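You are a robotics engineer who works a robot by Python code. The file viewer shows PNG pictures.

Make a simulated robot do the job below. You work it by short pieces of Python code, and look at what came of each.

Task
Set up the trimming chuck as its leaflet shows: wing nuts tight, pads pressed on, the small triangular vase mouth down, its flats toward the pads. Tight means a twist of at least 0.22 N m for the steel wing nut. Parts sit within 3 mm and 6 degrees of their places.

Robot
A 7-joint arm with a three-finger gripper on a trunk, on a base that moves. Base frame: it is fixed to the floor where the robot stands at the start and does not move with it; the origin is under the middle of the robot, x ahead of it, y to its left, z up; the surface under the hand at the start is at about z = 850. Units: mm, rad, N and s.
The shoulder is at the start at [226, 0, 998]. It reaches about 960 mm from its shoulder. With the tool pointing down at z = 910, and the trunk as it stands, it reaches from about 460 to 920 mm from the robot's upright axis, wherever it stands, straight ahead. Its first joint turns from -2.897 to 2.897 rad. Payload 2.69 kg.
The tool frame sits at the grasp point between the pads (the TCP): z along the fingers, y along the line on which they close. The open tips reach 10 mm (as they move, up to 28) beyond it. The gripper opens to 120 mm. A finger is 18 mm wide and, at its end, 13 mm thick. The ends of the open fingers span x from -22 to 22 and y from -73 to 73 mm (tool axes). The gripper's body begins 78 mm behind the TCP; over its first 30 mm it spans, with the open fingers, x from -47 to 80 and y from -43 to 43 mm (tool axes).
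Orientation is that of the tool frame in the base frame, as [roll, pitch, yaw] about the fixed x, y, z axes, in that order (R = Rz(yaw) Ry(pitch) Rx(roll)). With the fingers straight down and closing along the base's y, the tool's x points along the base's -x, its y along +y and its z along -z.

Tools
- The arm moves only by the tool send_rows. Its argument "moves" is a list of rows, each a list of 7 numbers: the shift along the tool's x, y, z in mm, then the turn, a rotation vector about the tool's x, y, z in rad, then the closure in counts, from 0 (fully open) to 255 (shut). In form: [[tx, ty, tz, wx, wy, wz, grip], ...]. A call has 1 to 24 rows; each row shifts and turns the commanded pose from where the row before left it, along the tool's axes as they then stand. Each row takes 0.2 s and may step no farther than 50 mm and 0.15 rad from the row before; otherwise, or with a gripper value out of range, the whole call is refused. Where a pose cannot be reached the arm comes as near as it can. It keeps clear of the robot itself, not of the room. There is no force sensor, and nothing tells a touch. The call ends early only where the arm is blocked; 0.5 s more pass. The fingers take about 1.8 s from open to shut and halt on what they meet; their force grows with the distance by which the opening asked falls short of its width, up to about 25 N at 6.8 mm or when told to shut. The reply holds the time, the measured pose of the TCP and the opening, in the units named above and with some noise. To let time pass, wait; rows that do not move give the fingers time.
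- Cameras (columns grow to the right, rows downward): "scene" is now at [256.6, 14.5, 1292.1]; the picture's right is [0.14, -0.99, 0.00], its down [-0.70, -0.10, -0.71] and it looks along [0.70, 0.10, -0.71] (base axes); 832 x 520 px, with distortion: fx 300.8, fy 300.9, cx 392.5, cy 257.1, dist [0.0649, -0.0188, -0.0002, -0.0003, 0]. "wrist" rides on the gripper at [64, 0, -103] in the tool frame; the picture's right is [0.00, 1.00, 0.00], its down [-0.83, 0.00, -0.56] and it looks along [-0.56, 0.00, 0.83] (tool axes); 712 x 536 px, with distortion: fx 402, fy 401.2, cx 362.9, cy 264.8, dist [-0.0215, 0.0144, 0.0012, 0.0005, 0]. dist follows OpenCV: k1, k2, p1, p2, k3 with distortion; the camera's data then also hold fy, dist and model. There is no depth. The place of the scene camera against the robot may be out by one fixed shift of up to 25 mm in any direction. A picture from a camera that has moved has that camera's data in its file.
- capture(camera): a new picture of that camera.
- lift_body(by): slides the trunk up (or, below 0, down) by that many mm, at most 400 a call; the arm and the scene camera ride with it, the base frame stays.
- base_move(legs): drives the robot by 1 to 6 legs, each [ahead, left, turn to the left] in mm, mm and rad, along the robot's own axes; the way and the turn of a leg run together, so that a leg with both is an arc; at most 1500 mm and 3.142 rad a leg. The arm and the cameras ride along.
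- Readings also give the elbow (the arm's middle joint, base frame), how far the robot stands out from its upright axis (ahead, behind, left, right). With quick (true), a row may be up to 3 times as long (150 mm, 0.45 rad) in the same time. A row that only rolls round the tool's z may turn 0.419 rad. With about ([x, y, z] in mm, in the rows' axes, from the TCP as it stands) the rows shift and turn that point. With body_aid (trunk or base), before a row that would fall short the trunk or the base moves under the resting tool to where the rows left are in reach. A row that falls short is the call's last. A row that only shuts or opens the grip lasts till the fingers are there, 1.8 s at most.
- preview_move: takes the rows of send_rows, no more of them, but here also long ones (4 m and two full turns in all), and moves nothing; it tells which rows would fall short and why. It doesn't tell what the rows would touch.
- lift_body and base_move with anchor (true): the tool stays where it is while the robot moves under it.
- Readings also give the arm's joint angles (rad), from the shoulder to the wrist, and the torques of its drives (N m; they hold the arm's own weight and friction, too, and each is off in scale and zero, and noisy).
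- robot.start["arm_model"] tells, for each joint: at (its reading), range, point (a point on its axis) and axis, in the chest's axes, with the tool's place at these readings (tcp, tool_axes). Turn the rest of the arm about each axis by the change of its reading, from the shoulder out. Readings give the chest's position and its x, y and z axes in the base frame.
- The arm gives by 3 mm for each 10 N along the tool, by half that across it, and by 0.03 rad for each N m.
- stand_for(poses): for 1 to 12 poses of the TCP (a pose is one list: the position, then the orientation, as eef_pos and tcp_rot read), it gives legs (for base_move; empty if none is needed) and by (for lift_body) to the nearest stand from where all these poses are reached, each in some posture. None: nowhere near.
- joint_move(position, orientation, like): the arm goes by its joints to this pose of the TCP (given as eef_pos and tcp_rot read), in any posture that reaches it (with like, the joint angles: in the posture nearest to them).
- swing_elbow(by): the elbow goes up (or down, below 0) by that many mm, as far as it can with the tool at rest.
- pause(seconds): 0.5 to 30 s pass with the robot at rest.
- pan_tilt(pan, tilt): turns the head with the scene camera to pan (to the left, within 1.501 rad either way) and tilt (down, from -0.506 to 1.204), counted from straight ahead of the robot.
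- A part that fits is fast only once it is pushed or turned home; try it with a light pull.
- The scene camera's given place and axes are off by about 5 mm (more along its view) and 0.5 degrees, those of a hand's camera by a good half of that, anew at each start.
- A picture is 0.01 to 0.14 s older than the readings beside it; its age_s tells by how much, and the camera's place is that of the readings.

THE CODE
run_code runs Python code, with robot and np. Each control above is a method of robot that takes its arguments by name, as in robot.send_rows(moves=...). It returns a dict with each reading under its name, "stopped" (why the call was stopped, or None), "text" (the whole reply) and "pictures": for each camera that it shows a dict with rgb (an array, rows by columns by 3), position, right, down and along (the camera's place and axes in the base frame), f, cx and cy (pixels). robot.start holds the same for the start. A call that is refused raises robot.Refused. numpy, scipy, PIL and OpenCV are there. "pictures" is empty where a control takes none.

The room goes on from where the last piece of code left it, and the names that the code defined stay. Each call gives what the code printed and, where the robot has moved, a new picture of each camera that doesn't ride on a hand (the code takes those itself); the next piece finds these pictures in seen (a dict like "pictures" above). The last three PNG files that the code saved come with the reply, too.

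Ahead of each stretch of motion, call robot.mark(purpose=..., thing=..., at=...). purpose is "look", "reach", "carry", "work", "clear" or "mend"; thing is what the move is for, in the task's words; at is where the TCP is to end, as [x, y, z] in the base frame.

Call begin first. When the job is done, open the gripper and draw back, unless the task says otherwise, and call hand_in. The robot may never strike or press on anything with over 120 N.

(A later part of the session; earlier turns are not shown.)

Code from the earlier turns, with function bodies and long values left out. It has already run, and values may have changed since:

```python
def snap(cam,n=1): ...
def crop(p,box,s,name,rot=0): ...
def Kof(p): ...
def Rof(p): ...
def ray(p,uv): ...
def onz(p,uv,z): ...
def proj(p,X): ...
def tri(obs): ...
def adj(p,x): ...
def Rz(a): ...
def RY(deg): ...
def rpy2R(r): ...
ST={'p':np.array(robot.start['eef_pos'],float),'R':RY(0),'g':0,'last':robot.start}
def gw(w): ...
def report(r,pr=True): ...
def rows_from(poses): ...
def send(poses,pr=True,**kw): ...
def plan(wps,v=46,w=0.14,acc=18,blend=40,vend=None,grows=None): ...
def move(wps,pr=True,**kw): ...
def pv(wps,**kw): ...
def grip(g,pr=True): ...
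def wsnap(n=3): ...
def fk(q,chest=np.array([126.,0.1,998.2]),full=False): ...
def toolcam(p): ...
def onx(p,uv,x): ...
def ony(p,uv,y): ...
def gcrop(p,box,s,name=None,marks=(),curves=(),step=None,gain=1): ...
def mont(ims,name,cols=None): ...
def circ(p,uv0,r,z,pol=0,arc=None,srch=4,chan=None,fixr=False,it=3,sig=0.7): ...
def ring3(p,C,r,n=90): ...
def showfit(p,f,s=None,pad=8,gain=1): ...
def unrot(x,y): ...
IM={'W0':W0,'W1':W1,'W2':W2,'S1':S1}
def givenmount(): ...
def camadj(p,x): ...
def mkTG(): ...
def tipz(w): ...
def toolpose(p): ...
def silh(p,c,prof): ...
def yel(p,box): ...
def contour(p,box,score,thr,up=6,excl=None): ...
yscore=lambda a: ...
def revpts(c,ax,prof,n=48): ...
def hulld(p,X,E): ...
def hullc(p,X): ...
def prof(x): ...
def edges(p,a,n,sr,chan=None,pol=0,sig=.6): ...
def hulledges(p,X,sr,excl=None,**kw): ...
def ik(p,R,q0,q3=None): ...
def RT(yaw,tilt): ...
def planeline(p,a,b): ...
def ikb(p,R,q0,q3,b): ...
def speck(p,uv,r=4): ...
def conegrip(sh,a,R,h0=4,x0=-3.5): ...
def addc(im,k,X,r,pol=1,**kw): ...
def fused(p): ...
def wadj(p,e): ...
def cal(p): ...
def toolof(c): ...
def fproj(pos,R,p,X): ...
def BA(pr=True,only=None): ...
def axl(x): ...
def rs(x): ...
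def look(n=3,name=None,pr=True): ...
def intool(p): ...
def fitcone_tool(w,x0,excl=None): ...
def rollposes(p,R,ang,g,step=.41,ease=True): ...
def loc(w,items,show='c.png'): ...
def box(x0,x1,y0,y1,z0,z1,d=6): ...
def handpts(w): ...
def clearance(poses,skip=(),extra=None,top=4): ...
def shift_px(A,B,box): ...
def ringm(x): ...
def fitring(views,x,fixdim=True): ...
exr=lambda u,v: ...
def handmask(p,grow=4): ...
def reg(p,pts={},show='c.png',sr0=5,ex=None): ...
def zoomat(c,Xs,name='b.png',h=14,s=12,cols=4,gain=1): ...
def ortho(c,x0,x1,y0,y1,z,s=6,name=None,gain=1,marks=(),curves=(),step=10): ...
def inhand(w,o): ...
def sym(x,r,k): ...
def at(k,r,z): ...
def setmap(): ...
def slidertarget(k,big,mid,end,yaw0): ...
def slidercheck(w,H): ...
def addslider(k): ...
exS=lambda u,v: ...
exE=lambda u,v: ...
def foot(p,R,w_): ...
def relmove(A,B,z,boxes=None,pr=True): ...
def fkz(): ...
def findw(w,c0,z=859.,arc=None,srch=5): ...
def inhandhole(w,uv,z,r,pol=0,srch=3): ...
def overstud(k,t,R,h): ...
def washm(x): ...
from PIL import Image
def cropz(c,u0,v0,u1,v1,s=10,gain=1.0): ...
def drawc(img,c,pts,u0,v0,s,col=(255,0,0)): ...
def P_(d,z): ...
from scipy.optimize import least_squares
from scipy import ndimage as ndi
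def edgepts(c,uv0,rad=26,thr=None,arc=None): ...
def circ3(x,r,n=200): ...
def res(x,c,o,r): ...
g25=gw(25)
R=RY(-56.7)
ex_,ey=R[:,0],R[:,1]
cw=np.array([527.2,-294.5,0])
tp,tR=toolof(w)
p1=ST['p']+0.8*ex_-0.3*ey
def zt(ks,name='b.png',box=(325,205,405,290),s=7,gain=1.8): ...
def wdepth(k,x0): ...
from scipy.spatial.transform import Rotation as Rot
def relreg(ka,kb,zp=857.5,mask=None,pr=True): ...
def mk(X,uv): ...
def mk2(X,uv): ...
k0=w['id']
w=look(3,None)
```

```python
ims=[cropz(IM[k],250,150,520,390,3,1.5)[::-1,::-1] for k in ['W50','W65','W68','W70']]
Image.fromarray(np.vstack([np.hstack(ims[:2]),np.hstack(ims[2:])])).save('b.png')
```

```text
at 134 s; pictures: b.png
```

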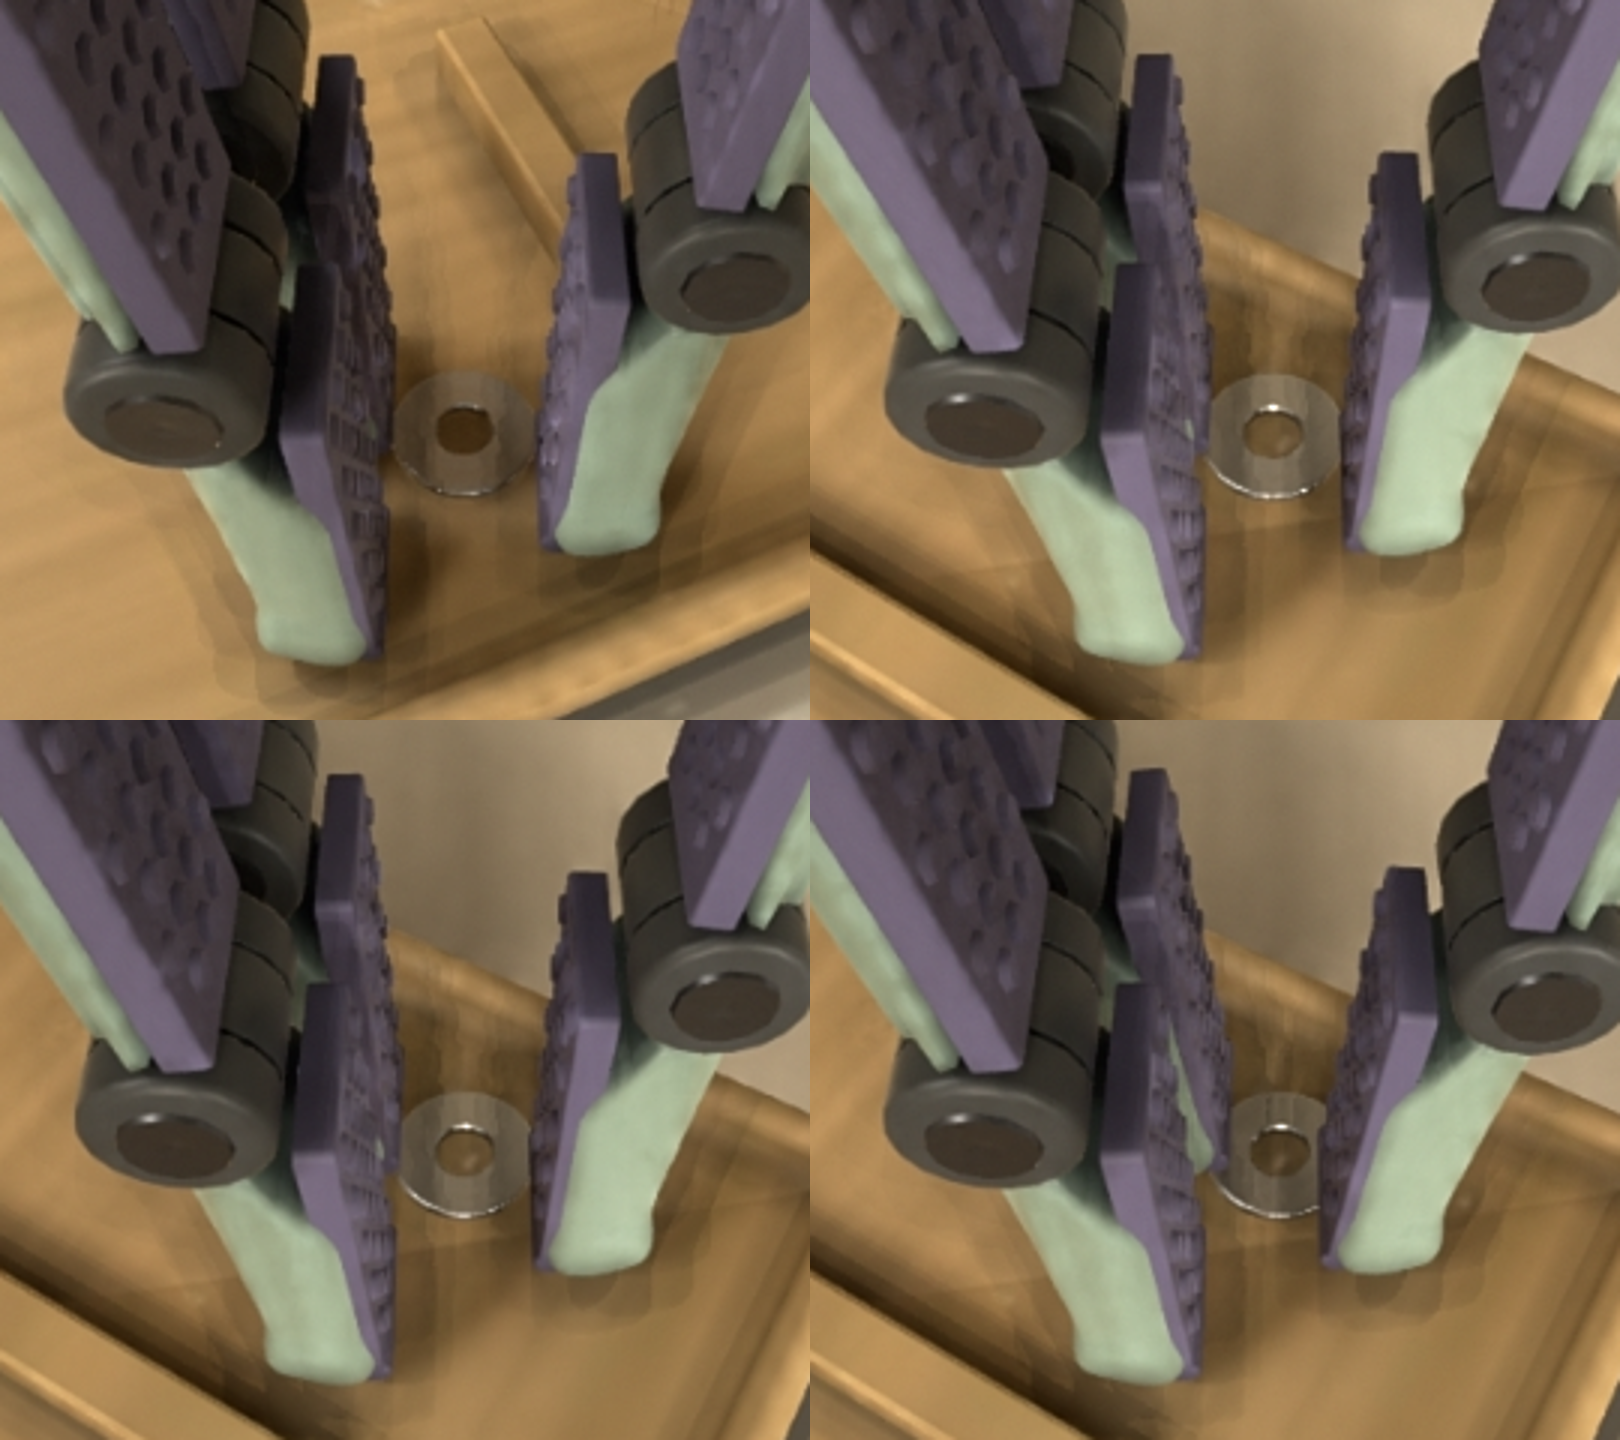

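```python
robot.mark(purpose='mend',thing='washer 2',at=[521.6,-288.6,886])
p2=p1+0.7*ex_
send([(np.r_[p1[:2],888],R,218),(np.r_[p2[:2],889.5],R,205),(np.r_[p2[:2],889],R,205),(np.r_[p2[:2],886.5],R,205),(np.r_[p2[:2],884.8],R,205)])
w=look(2,None); k0=w['id']; f=findw(w,cw+[0,0,859]); relreg('W64',k0,860,mk)
grip(218)
w=look(3,None); zt(['W50',k0,w['id']]);  relreg('W64',w['id'],860,mk)
```

```text
t 135.5 p [ 522.4 -288.   885.9] err [0.94 0.58 1.1 ] rot err deg [-0.    0.11 -0.17] w 23.7 g 205 
   q [1.754, 1.876, -1.307, 2.32, -1.169, 1.55, -1.55] tq [0.6, 10.42, 8.14, -4.78, -0.23, -0.03, 0.0] stop None
W71 tool [ 522.37 -288.15  885.52] err [0.91 0.43 0.72] rot [ 0.01  0.13 -0.1 ]
washer [ 525.32 -294.56  859.  ] r 8.72 rms 0.16 in tool [-7.02 -1.   26.51]
W64 W71 shift [-0.7   1.01 -0.29] in tool [ 1.23 -0.03  0.29] rms 0.0106 10673
t 136.1 p [ 522.4 -288.3  886. ] err [0.94 0.28 1.2 ] rot err deg [-0.    0.11 -0.17] w 17.4 g 218 
   q [1.756, 1.876, -1.306, 2.32, -1.169, 1.55, -1.55] tq [0.09, 11.36, 8.16, -4.32, 0.0, -0.13, 0.06] stop None
W72 tool [ 522.37 -288.4   885.62] err [0.92 0.18 0.82] rot [ 0.02  0.12 -0.11]
W64 W72 shift [-0.81  0.76 -0.33] in tool [ 1.08 -0.26  0.33] rms 0.0104 10673
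at 136 s; pictures: scene, b.png
```

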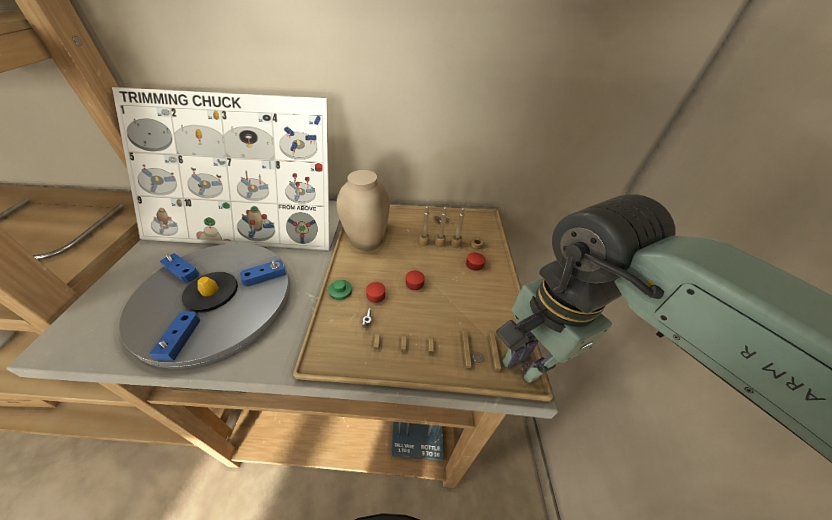

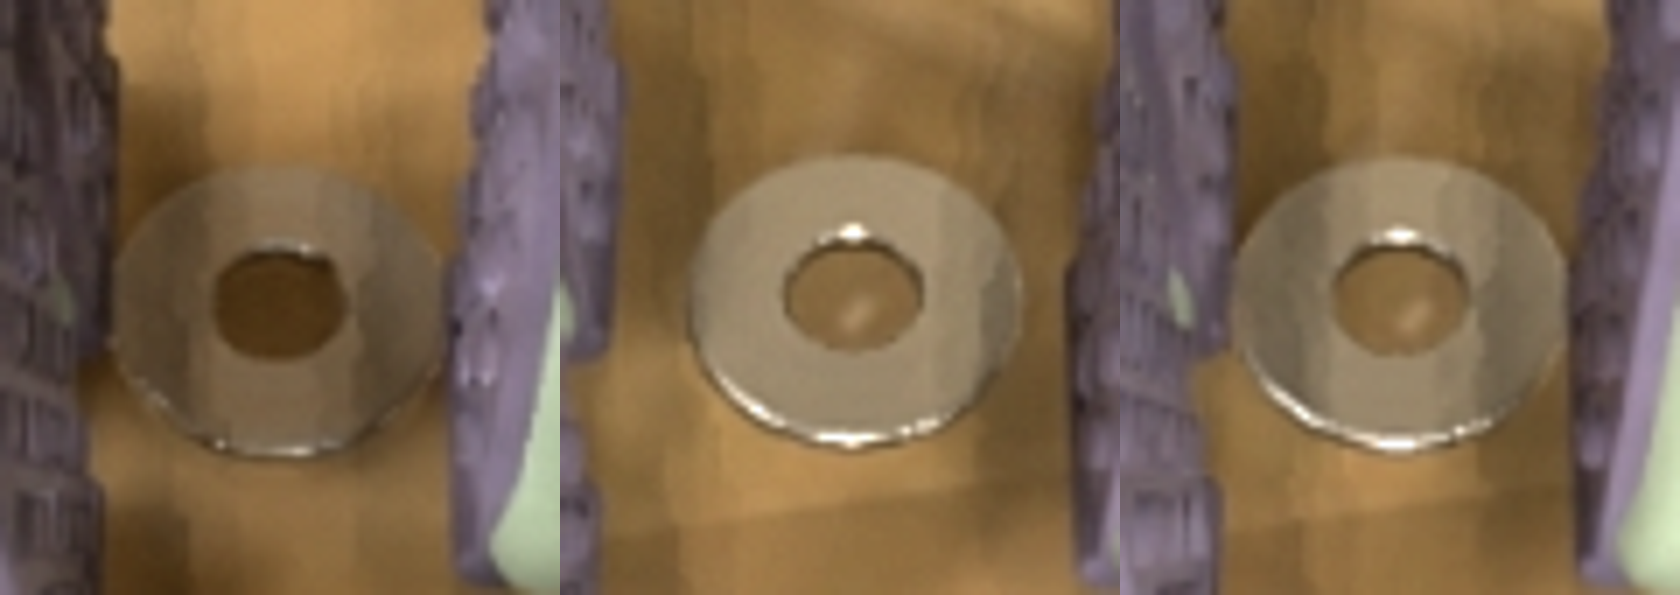

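```python
robot.mark(purpose='carry',thing='washer 2',at=[521.5,-288.6,893])
send([(np.r_[p2[:2],886],R,218),(np.r_[p2[:2],889],R,218),(np.r_[p2[:2],893],R,218)])
w=look(3,None); zt(['W51','W72',w['id']]);  relreg('W64',w['id'],860,mk)
```

```text
t 137.2 p [ 523.7 -289.1  894.4] err [ 2.24 -0.52  1.4 ] rot err deg [-0.    0.11 -0.17] w 17.4 g 218 
   q [1.756, 1.883, -1.286, 2.309, -1.152, 1.562, -1.553] tq [-0.59, 11.7, 8.21, -4.86, 0.06, -0.02, 0.06] stop None
W73 tool [ 522.96 -288.68  893.9 ] err [ 1.5 -0.1  0.9] rot [ 0.03  0.06 -0.13]
W64 W73 shift [-0.31  0.82  7.45] in tool [ 0.87  0.17 -7.44] rms 0.0145 10673
at 137 s; pictures: scene, b.png
```

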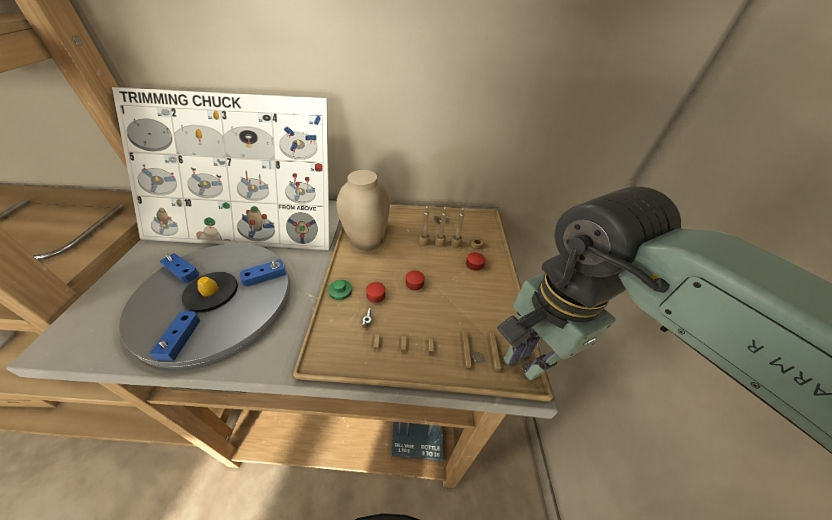

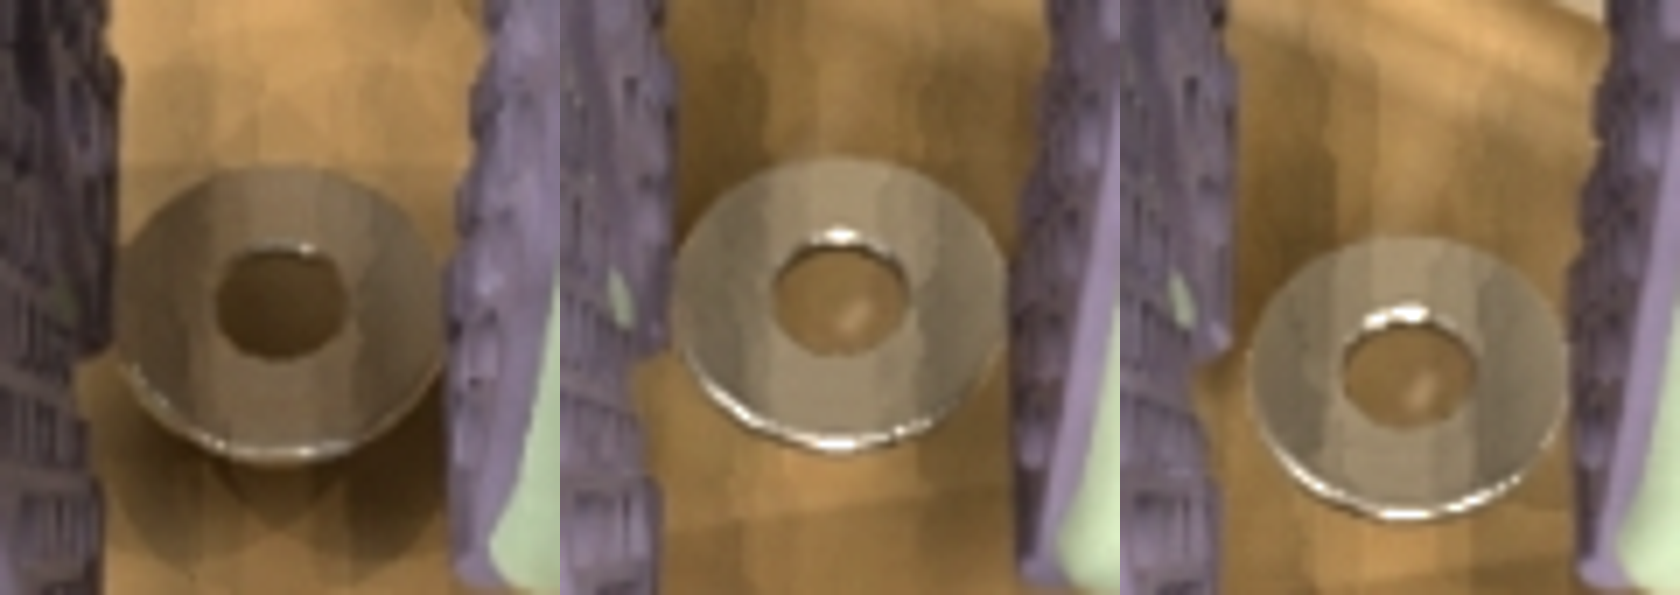

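```python
robot.mark(purpose='mend',thing='washer 2',at=[521.6,-288.6,886])
p3=p2-0.3*ex_-0.3*ey
send([(np.r_[p3[:2],890],R,207),(np.r_[p3[:2],888],R,207),(np.r_[p3[:2],885.8],R,207),(np.r_[p3[:2],884.3],R,207)])
w=look(2,None); k0=w['id']; f=findw(w,cw+[0,0,859]); relreg('W64',k0,860,mk)
grip(220)
w=look(3,None); zt(['W50',k0,w['id']]);  relreg('W64',w['id'],860,mk)
```

```text
t 138.1 p [ 523.5 -289.6  886.1] err [ 2.13 -0.61  1.8 ] rot err deg [ 0.03  0.06 -0.17] w 22.4 g 207 
   q [1.754, 1.873, -1.307, 2.318, -1.171, 1.552, -1.552] tq [-0.27, 10.81, 8.31, -4.11, -0.03, -0.22, 0.06] stop None
W74 tool [ 522.74 -289.75  885.93] err [ 1.37 -0.76  1.63] rot [ 0.04  0.07 -0.14]
washer [ 526.22 -295.1   859.  ] r 8.81 rms 0.16 in tool [-6.42  0.01 26.92]
W64 W74 shift [-0.5   0.16 -0.15] in tool [ 0.41 -0.33  0.15] rms 0.0088 10673
t 138.7 p [ 524.  -288.5  886.1] err [2.63 0.49 1.8 ] rot err deg [-0.09 -0.17  0.  ] w 14.9 g 220 
   q [1.756, 1.874, -1.306, 2.318, -1.171, 1.552, -1.552] tq [0.48, 11.09, 7.59, -3.88, 0.08, -0.02, 0.01] stop None
W75 tool [ 523.6  -289.    886.78] err [ 2.23 -0.01  2.48] rot [-0.05 -0.16 -0.05]
W64 W75 shift [-0.61  0.28  0.4 ] in tool [ 0.57 -0.36 -0.39] rms 0.0098 10673
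at 139 s; pictures: scene, b.png
```

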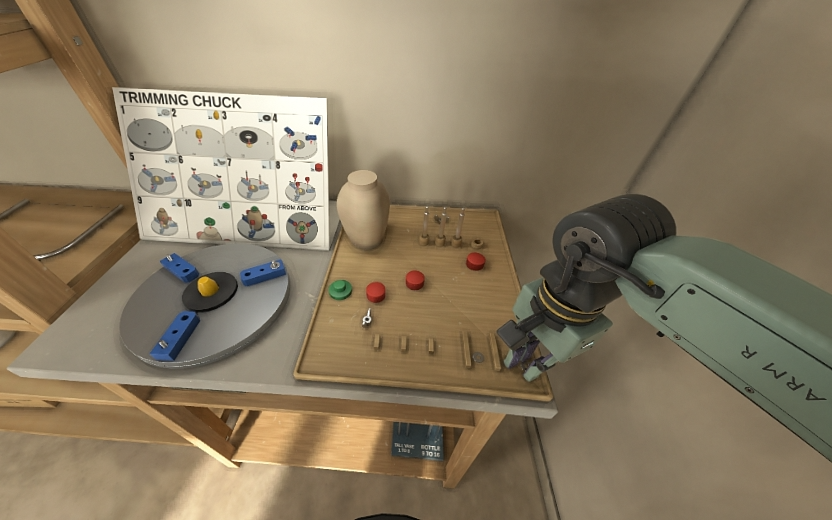

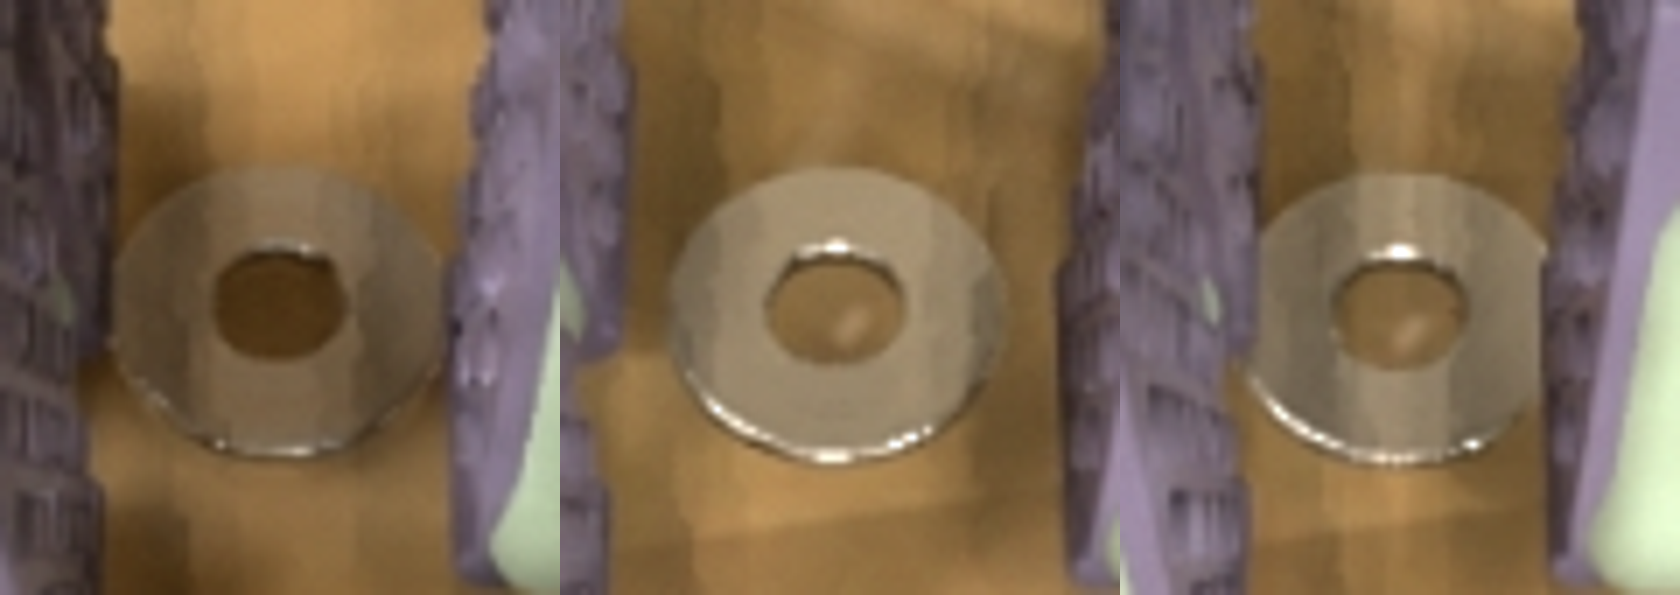

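```python
robot.mark(purpose='mend',thing='washer 2',at=[522.5,-288.6,886])
cwc=p3-6.5*ex_   # washer centre in commanded coordinates
R0=R.copy(); R=RY(-65); ex_,ey=R[:,0],R[:,1]
p4=cwc+6.5*ex_
send([(np.r_[p3[:2],888],R0,220),(np.r_[(p3+p4)[:2]/2,889.5],RY(-61),207),(np.r_[p4[:2],889],R,207),(np.r_[p4[:2],886],R,207),(np.r_[p4[:2],883.9],R,207)])
w=look(3,None); k0=w['id']; f=findw(w,cw+[0,0,859]); relreg('W64',k0,860,mk); relreg('W74',k0,858,mk)
tp,tR=toolof(w)
ortho(w,485,565,-325,-245,858,s=12,name='b.png',gain=1.4,step=5,curves=[np.c_[q[:,:2],np.full(len(q),858.)] for q in foot(tp,tR,22.5)])
print([round(tipz(x),2) for x in (40,25,22,17.5,15,8)])
```

```text
Traceback (most recent call last):
  File "code111", line 5, in <module>
    send([(np.r_[p3[:2],888],R0,220),(np.r_[(p3+p4)[:2]/2,889.5],RY(-61),207),(np.r_[p4[:2],889],R,207),(np.r_[p4[:2],886],R,207),(np.r_[p4[:2],883.9],R,207)])
    ~~~~^^^^^^^^^^^^^^^^^^^^^^^^^^^^^^^^^^^^^^^^^^^^^^^^^^^^^^^^^^^^^^^^^^^^^^^^^^^^^^^^^^^^^^^^^^^^^^^^^^^^^^^^^^^^^^^^^^^^^^^^^^^^^^^^^^^^^^^^^^^^^^^^^^^^^^^
  File "code5", line 25, in send
    r=robot.send_rows(moves=rows_from(ps),**kw)
Refused: row 2 steps farther than a row can; nothing moved
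at 139 s; pictures: scene
```

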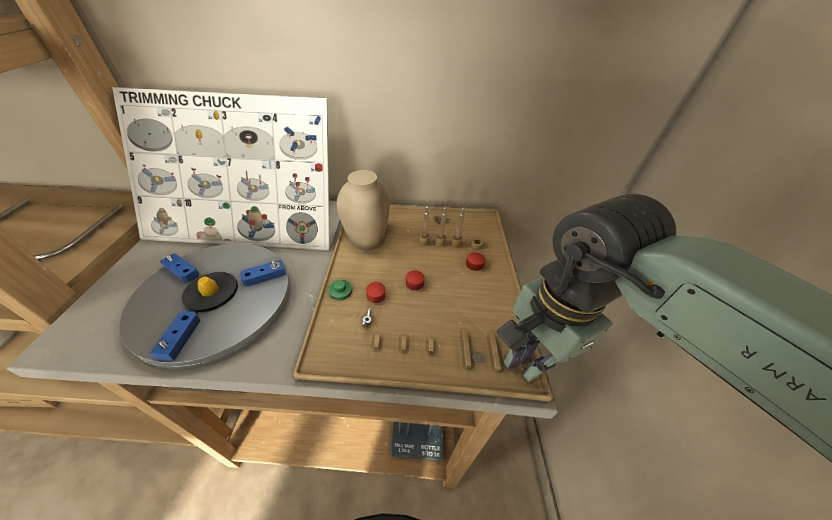

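```python
ps=[(np.r_[p3[:2],888],R0,220),(np.r_[(p3+p4)[:2]/2,889.5],RY(-61),207),(np.r_[p4[:2],889],R,207),(np.r_[p4[:2],886],R,207),(np.r_[p4[:2],883.9],R,207)]
print(p3,p4,ST['p']); print(R0,RY(-61),ST['R'])
print(np.round(rows_from(ps),3))
```

```text
[ 521.37 -288.99  892.  ] [ 528.36 -288.9   892.  ] [ 521.37 -288.99  884.3 ]
[[-0.55  0.84  0.  ]
 [ 0.84  0.55  0.  ]
 [ 0.    0.   -1.  ]] [[ 0.46  0.89  0.  ]
 [ 0.89 -0.46  0.  ]
 [ 0.    0.   -1.  ]] [[-0.55  0.84  0.  ]
 [ 0.84  0.55  0.  ]
 [ 0.    0.   -1.  ]]
[[  0.     0.    -3.7    0.     0.     0.   220.  ]
 [ -1.88   2.95  -1.5    0.     0.     1.06 207.  ]
 [  1.67   3.07   0.5    0.     0.     0.07 207.  ]
 [  0.     0.     3.     0.     0.     0.   207.  ]
 [  0.     0.     2.1    0.     0.     0.   207.  ]]
at 139 s; pictures: none, as the robot has not moved
```

```python
import types
Rold=R0.copy(); R0=np.diag([-1.,1,-1])
assert np.allclose(RY(-56.7),Rold)
def names(co):
    s=set(co.co_names)
    for c_ in co.co_consts:
        if isinstance(c_,types.CodeType): s|=names(c_)
    return s
used={}
for n_,f_ in list(globals().items()):
    if isinstance(f_,types.FunctionType) and f_.__code__.co_filename.startswith('code'):
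        for u_ in names(f_.__code__):
            if u_ in globals() and not isinstance(globals()[u_],(types.FunctionType,types.ModuleType,type)): used.setdefault(u_,[]).append(n_)
print(used)
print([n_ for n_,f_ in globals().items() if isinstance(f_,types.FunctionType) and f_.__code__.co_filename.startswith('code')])
```

```text
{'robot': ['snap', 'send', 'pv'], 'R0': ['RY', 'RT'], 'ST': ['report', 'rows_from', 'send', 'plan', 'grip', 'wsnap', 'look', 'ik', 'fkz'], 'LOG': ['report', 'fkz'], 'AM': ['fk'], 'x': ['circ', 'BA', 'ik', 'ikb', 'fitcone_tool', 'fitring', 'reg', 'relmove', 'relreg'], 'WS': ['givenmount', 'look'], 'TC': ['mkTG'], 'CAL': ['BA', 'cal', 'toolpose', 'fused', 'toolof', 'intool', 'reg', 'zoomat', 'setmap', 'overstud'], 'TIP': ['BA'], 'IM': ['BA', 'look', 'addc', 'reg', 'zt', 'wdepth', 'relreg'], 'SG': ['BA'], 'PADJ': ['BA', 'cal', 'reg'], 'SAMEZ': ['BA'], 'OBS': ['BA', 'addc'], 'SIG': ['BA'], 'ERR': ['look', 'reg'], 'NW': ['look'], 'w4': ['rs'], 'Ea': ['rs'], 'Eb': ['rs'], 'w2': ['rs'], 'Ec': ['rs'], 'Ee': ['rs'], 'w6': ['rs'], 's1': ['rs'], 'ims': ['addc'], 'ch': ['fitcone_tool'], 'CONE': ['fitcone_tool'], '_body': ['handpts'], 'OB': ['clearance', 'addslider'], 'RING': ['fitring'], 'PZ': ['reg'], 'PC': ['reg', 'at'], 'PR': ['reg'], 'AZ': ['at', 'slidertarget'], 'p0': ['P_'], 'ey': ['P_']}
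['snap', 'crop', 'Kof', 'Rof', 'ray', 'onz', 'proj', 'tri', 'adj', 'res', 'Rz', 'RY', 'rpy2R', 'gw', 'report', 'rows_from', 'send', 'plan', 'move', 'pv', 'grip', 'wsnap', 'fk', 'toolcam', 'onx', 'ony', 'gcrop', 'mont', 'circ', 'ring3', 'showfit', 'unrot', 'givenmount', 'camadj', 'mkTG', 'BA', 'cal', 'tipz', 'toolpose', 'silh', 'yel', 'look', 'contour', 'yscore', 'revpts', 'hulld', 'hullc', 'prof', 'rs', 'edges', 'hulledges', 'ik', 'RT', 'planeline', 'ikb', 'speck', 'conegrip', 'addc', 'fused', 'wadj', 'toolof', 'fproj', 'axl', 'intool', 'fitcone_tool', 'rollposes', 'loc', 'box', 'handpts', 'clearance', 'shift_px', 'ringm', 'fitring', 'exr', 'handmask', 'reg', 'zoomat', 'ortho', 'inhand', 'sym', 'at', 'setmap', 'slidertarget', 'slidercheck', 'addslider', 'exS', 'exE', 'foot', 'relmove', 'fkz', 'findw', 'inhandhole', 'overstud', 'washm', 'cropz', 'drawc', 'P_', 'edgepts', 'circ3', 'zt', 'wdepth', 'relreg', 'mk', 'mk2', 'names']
at 139 s; pictures: none, as the robot has not moved
```

```python
robot.mark(purpose='mend',thing='washer 2',at=[522.5,-288.6,886])
cwc=p3-6.5*Rold[:,0]
R=RY(-65); ex_,ey=R[:,0],R[:,1]
p4=cwc+6.5*ex_; print(p4)
send([(np.r_[p3[:2],888],Rold,220),(np.r_[(p3+p4)[:2]/2,889.5],RY(-61),207),(np.r_[p4[:2],889],R,207),(np.r_[p4[:2],886],R,207),(np.r_[p4[:2],883.9],R,207)])
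w=look(3,None); k0=w['id']; f=findw(w,cw+[0,0,859]); relreg('W64',k0,860,mk); relreg('W74',k0,858,mk)
tp,tR=toolof(w)
ortho(w,485,565,-325,-245,858,s=12,name='b.png',gain=1.4,step=5,curves=[np.c_[q[:,:2],np.full(len(q),858.)] for q in foot(tp,tR,22.5)])
print([round(tipz(x_),2) for x_ in (40,25,22,17.5,15,8)])
```

```text
[ 522.19 -288.54  892.  ]
t 140.1 p [ 523.3 -286.7  885.3] err [1.11 1.84 1.4 ] rot err deg [-0.04 -0.05  0.28] w 23.0 g 207 
   q [1.759, 1.904, -1.319, 2.32, -1.162, 1.52, -1.419] tq [0.49, 10.3, 7.58, -3.82, -0.13, -0.14, -0.04] stop None
W76 tool [ 523.53 -287.19  886.23] err [1.34 1.34 2.33] rot [-0.07 -0.03  0.29]
washer [ 526.08 -293.92  859.  ] r 8.77 rms 0.19 in tool [-7.13 -0.57 27.24]
W64 W76 shift [ 0.19  0.99 -1.19] in tool [0.72 0.71 1.19] rms 0.0454 10673
W74 W76 shift [ 0.83  0.94 -0.96] in tool [0.33 1.21 0.96] rms 0.0466 10653
[np.float64(27.81), np.float64(27.95), np.float64(27.88), np.float64(27.7), np.float64(27.57), np.float64(27.07)]
at 140 s; pictures: scene, b.png
```

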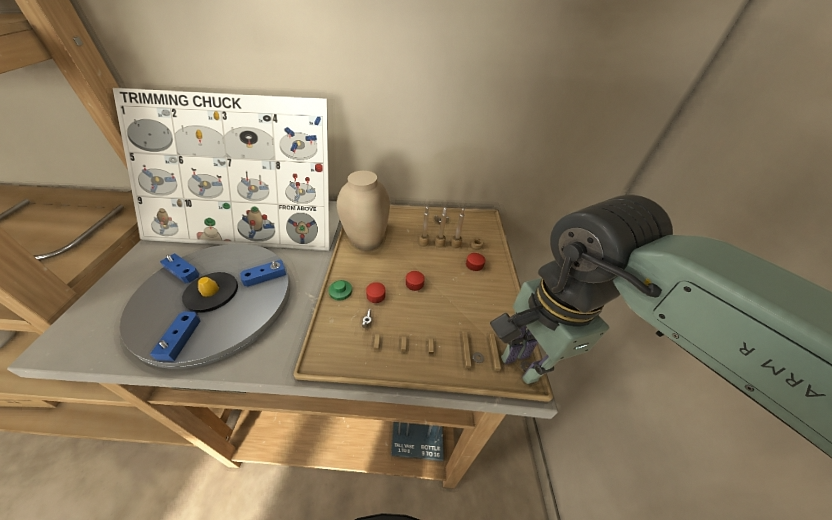

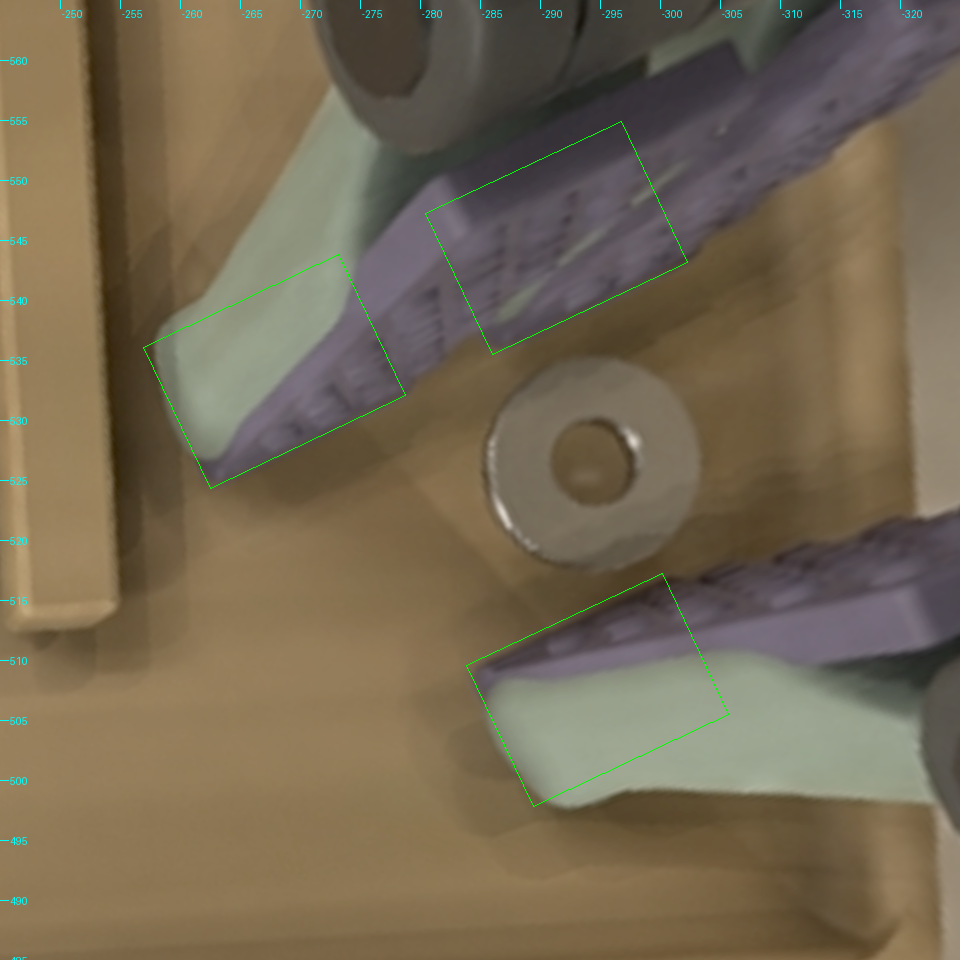

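```python
grip(219)
w=look(3,None); zt(['W50',k0,w['id']]);  relreg(k0,w['id'],860,mk)
```

```text
t 141.4 p [ 522.8 -287.1  885. ] err [0.61 1.44 1.1 ] rot err deg [-0.07  0.01  0.22] w 17.1 g 219 
   q [1.759, 1.904, -1.321, 2.32, -1.161, 1.52, -1.417] tq [-0.03, 9.98, 7.69, -4.19, 0.09, -0.26, 0.01] stop None
W77 tool [ 522.44 -288.38  885.54] err [0.25 0.16 1.64] rot [-0.05  0.02  0.16]
W76 W77 shift [-0.43 -0.35 -0.32] in tool [-0.13 -0.54  0.32] rms 0.0090 10979
at 141 s; pictures: scene, b.png
```

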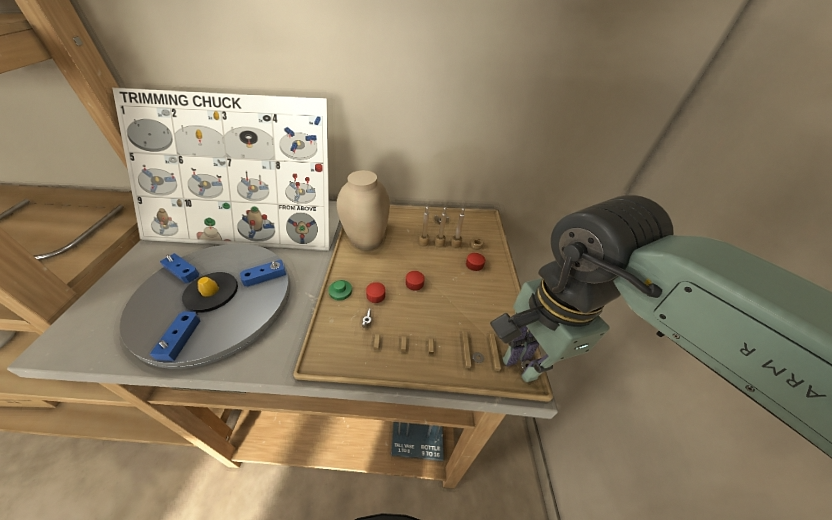

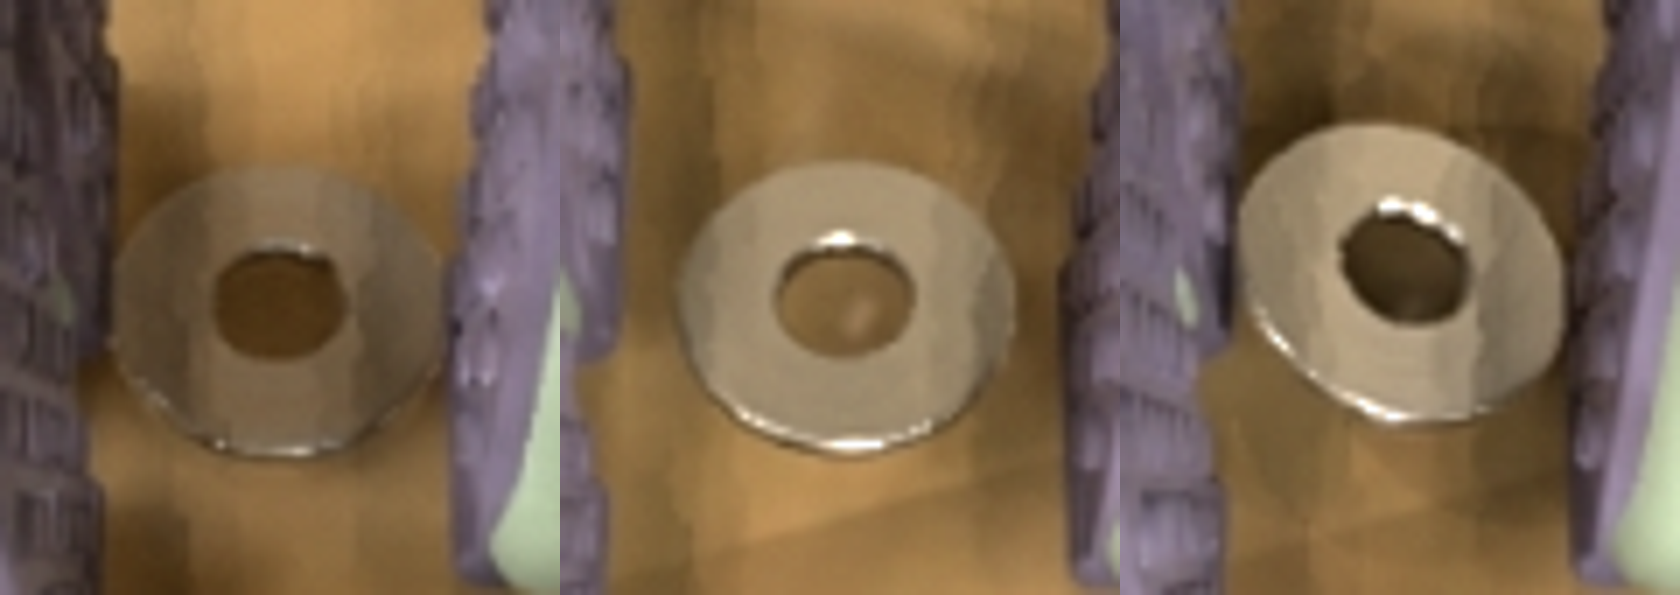

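```python
robot.mark(purpose='carry',thing='washer 2',at=[522.2,-288.5,894])
send([(np.r_[p4[:2],885.7],R,219),(np.r_[p4[:2],888.5],R,219),(np.r_[p4[:2],893],R,219)])
w=look(3,None); zt(['W76','W77',w['id']]);  relreg(k0,w['id'],860,mk)
```

```text
t 142.3 p [ 524.  -287.8  894.4] err [1.81 0.74 1.4 ] rot err deg [-0.02 -0.23  0.05] w 17.1 g 219 
   q [1.763, 1.911, -1.297, 2.311, -1.14, 1.532, -1.422] tq [-0.33, 11.14, 8.14, -5.03, 0.03, 0.01, 0.04] stop None
W78 tool [ 522.98 -288.43  894.66] err [0.79 0.11 1.66] rot [-0.01 -0.18  0.13]
W76 W78 shift [-0.4   0.01  8.5 ] in tool [ 0.17 -0.36 -8.5 ] rms 0.0122 10979
at 142 s; pictures: scene, b.png
```

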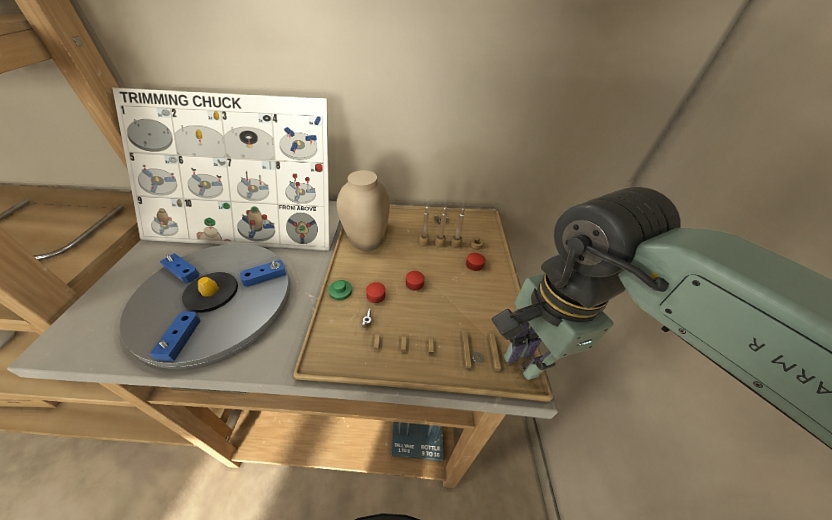

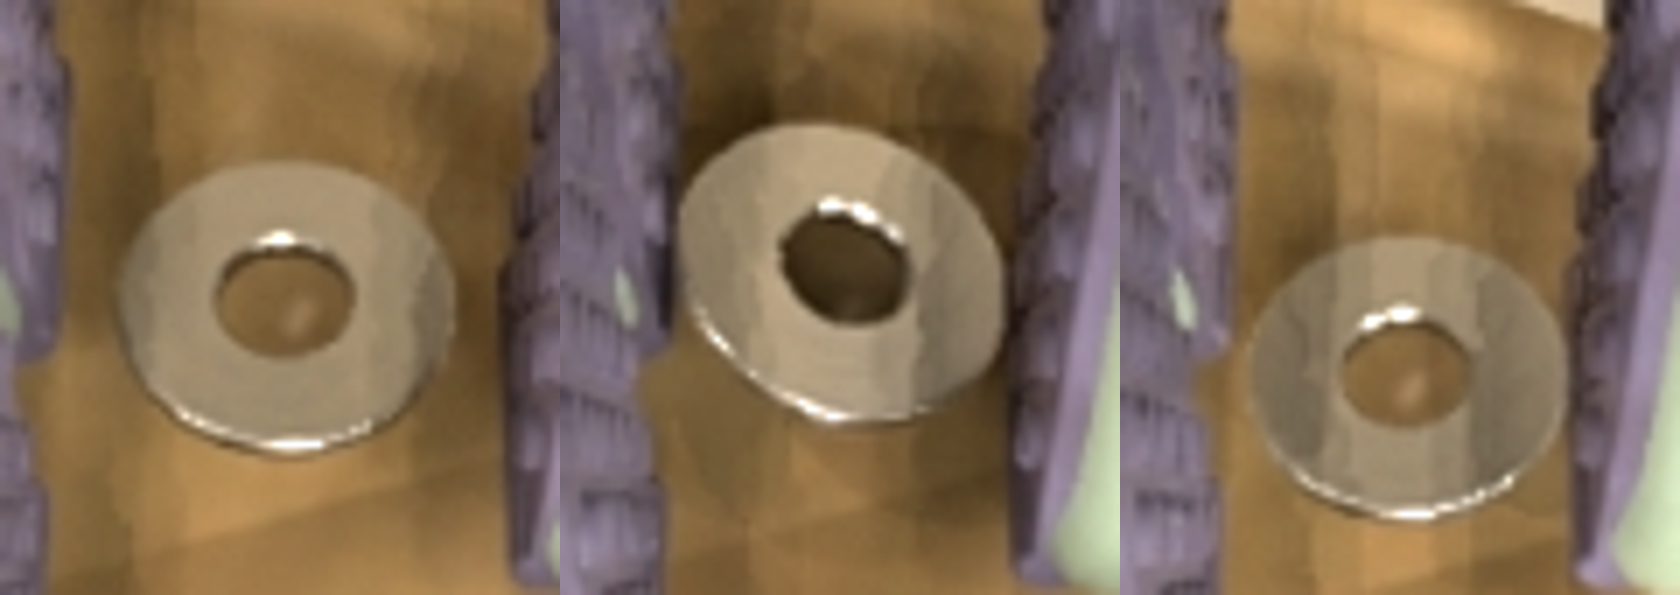

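```python
def fmask(uv):
    u,v=uv[:,0],uv[:,1]
    return ((u>235)&(u<530)&(v>150))|((v>300)&(u>150)&(u<620))|(v>470)|(u<8)|(u>703)|(v<8)
def relreg2(ka,kb,zp=857.5,pr=True,sel=None):
    a=cal(IM[ka]); b=cal(IM[kb])
    def prep(c):
        g=ndi.gaussian_filter(np.log(c['rgb'].astype(float).mean(2)+5),1.0); return g-ndi.gaussian_filter(g,5)
    ga,gb=prep(a),prep(b)
    vv,uu=np.mgrid[6:530:2,6:706:2]; uv=np.c_[uu.ravel(),vv.ravel()].astype(float)
    X=onz(a,uv,zp)
    m=sel(X)&~fmask(uv)&~fmask(proj(b,X)); X=X[m]; uv=uv[m]
    va=ndi.map_coordinates(ga,[uv[:,1],uv[:,0]],order=1)
    tpa,tRa=toolof(a); tpb,tRb=toolof(b)
    def cam(x):
        Q=Rot.from_rotvec(x[3:]/200).as_matrix(); c=dict(b); c['position']=tpb+Q@(b['position']-tpb)+x[:3]
        for k in ('right','down','along'): c[k]=Q@b[k]
        return c
    def r(x):
        q=proj(cam(x),X); return ndi.map_coordinates(gb,[q[:,1],q[:,0]],order=1,mode='nearest')-va
    f=least_squares(r,np.zeros(6),loss='soft_l1',f_scale=0.01,jac=lambda x:np.array([(r(x+e*.1)-r(x-e*.1))/.2 for e in np.eye(6)]).T)
    d=(tpb+f.x[:3]-tpa); Q=Rot.from_rotvec(f.x[3:]/200).as_matrix()
    if pr: print(ka,kb,'shift',np.round(d,2),'tilt chg',np.round(np.degrees((Q@tRb)[:2,2]-tRa[:2,2]),2),'rms %.4f'%np.sqrt(np.mean(f.fun**2)),len(X))
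    return d
selT=lambda X:(X[:,0]>476)&(X[:,0]<660)&(X[:,1]>-318)&(X[:,1]<-150)
for zp in (858,862):
  for kb in ['W64','W67','W71','W72','W75','W76','W77']: relreg2('W74',kb,zp,sel=selT)
  print()
```

```text
W74 W64 shift [ 0.51 -0.17  0.11] tilt chg [-0.18  0.05] rms 0.0080 22122
W74 W67 shift [0.47 0.01 0.07] tilt chg [ 0.06 -0.04] rms 0.0078 22030
W74 W71 shift [-0.19  0.86 -0.09] tilt chg [0.04 0.12] rms 0.0098 21846
W74 W72 shift [-0.25  0.67  0.08] tilt chg [ 0.04 -0.04] rms 0.0090 21920
W74 W75 shift [-0.12  0.08  0.47] tilt chg [0.2  0.03] rms 0.0080 22218
W74 W76 shift [ 0.92  0.94 -0.76] tilt chg [0.28 0.46] rms 0.0273 19892
W74 W77 shift [ 0.49  0.57 -1.12] tilt chg [0.21 0.52] rms 0.0272 19520

W74 W64 shift [ 0.48 -0.17  0.08] tilt chg [-0.18  0.06] rms 0.0079 22403
W74 W67 shift [ 0.46 -0.01  0.03] tilt chg [ 0.06 -0.  ] rms 0.0078 22314
W74 W71 shift [-0.19  0.84 -0.1 ] tilt chg [0.05 0.13] rms 0.0097 22107
W74 W72 shift [-0.23  0.65  0.08] tilt chg [ 0.04 -0.04] rms 0.0089 22238
W74 W75 shift [-0.11  0.08  0.48] tilt chg [0.19 0.02] rms 0.0080 22528
W74 W76 shift [ 0.67  0.87 -0.54] tilt chg [0.25 0.25] rms 0.0274 20176
W74 W77 shift [ 0.25  0.51 -0.9 ] tilt chg [0.18 0.33] rms 0.0273 19793
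at 142 s; pictures: none, as the robot has not moved
```

```python
def selF(X):
    x_,y_=X[:,0],X[:,1]
    st2=(x_>503)&(x_<583)&(y_>-266)&(y_<-236); st1=(x_>500)&(x_<582)&(y_>-217)&(y_<-190)
    return (x_>492)&(x_<700)&(y_>-305)&(y_<-150)&~st1&~st2
for kb in ['W64','W67','W71','W72','W75','W76','W77','W78']: relreg2('W74',kb,858,sel=selF)
for kb in ['W76','W77']: relreg2('W78',kb,858,sel=selF)
relreg2('W73','W78',858,sel=selF); relreg2('W73','W74',858,sel=selF)
```

```text
W74 W64 shift [ 0.51 -0.17  0.07] tilt chg [-0.18  0.06] rms 0.0060 13357
W74 W67 shift [ 0.45  0.   -0.02] tilt chg [0.09 0.  ] rms 0.0059 13354
W74 W71 shift [-0.22  0.89 -0.13] tilt chg [0.08 0.06] rms 0.0079 13309
W74 W72 shift [-0.23  0.66 -0.28] tilt chg [0.16 0.02] rms 0.0063 13330
W74 W75 shift [-0.12  0.11  0.32] tilt chg [0.24 0.01] rms 0.0064 13347
W74 W76 shift [0.94 1.22 0.14] tilt chg [ 0.06 -0.26] rms 0.0134 12168
W74 W77 shift [ 0.56  0.86 -0.33] tilt chg [ 0.02 -0.21] rms 0.0141 11746
W74 W78 shift [0.41 1.36 8.17] tilt chg [ 0.22 -0.15] rms 0.0132 12707
W78 W76 shift [ 0.51 -0.14 -8.26] tilt chg [-0.09 -0.03] rms 0.0062 13161
W78 W77 shift [ 0.12 -0.45 -8.34] tilt chg [-0.26 -0.08] rms 0.0066 12657
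W73 W78 shift [0.3  0.39 0.35] tilt chg [ 0.11 -0.09] rms 0.0118 11954
W73 W74 shift [-0.18 -0.89 -7.61] tilt chg [-0.14 -0.1 ] rms 0.0059 11926
at 142 s; pictures: none, as the robot has not moved
```

```python
w=cal(IM['W78']); f=findw(w,cw+[0,0,859]); tp,tR=toolof(w)
cwc=np.array(f['c'])-(tp-ST['p']); cwc[2]=0; print(cwc)
Rold=R.copy(); R=RY(-78); ex_,ey=R[:,0],R[:,1]
p0=cwc+6.7*ex_
robot.mark(purpose='mend',thing='washer 2',at=list(np.round(P_(18,885),1)))
send([(np.r_[(ST['p']+p0)[:2]/2,892.5],RY(-71.5),202),(P_(0,891),R,202),(P_(0,887.5),R,202),(P_(0.5,884.7),R,202),(P_(4,884.6),R,202),(P_(10,884.6),R,202),(P_(16,884.6),R,202),(P_(18.5,884.6),R,202),(P_(16,884.6),R,202)])
w=look(3,'a.png'); k0=w['id']; tp,tR=toolof(w); f=findw(w,tp+tR@np.array([-6.7,-1.5,27.5]))
zt(['W49','W50',k0])
```

```text
washer [ 525.76 -295.52  859.  ] r 8.91 rms 0.18 in tool [-7.55 -0.59 35.67]
[ 524.97 -295.63    0.  ]
t 144.4 p [ 540.9 -285.5  886.2] err [1.67 0.25 1.6 ] rot err deg [ 0.07 -0.08 -0.07] w 25.3 g 202 
   q [1.702, 1.892, -1.333, 2.278, -1.175, 1.534, -1.173] tq [0.54, 10.91, 7.77, -3.76, -0.32, -0.05, 0.04] stop None
W79 tool [ 540.39 -286.76  886.08] err [ 1.16 -1.01  1.48] rot [ 0.04 -0.07 -0.03]
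washer [ 538.12 -293.05  859.  ] r 8.76 rms 0.13 in tool [-5.7  -3.56 27.08]
at 144 s; pictures: scene, a.png, b.png
```

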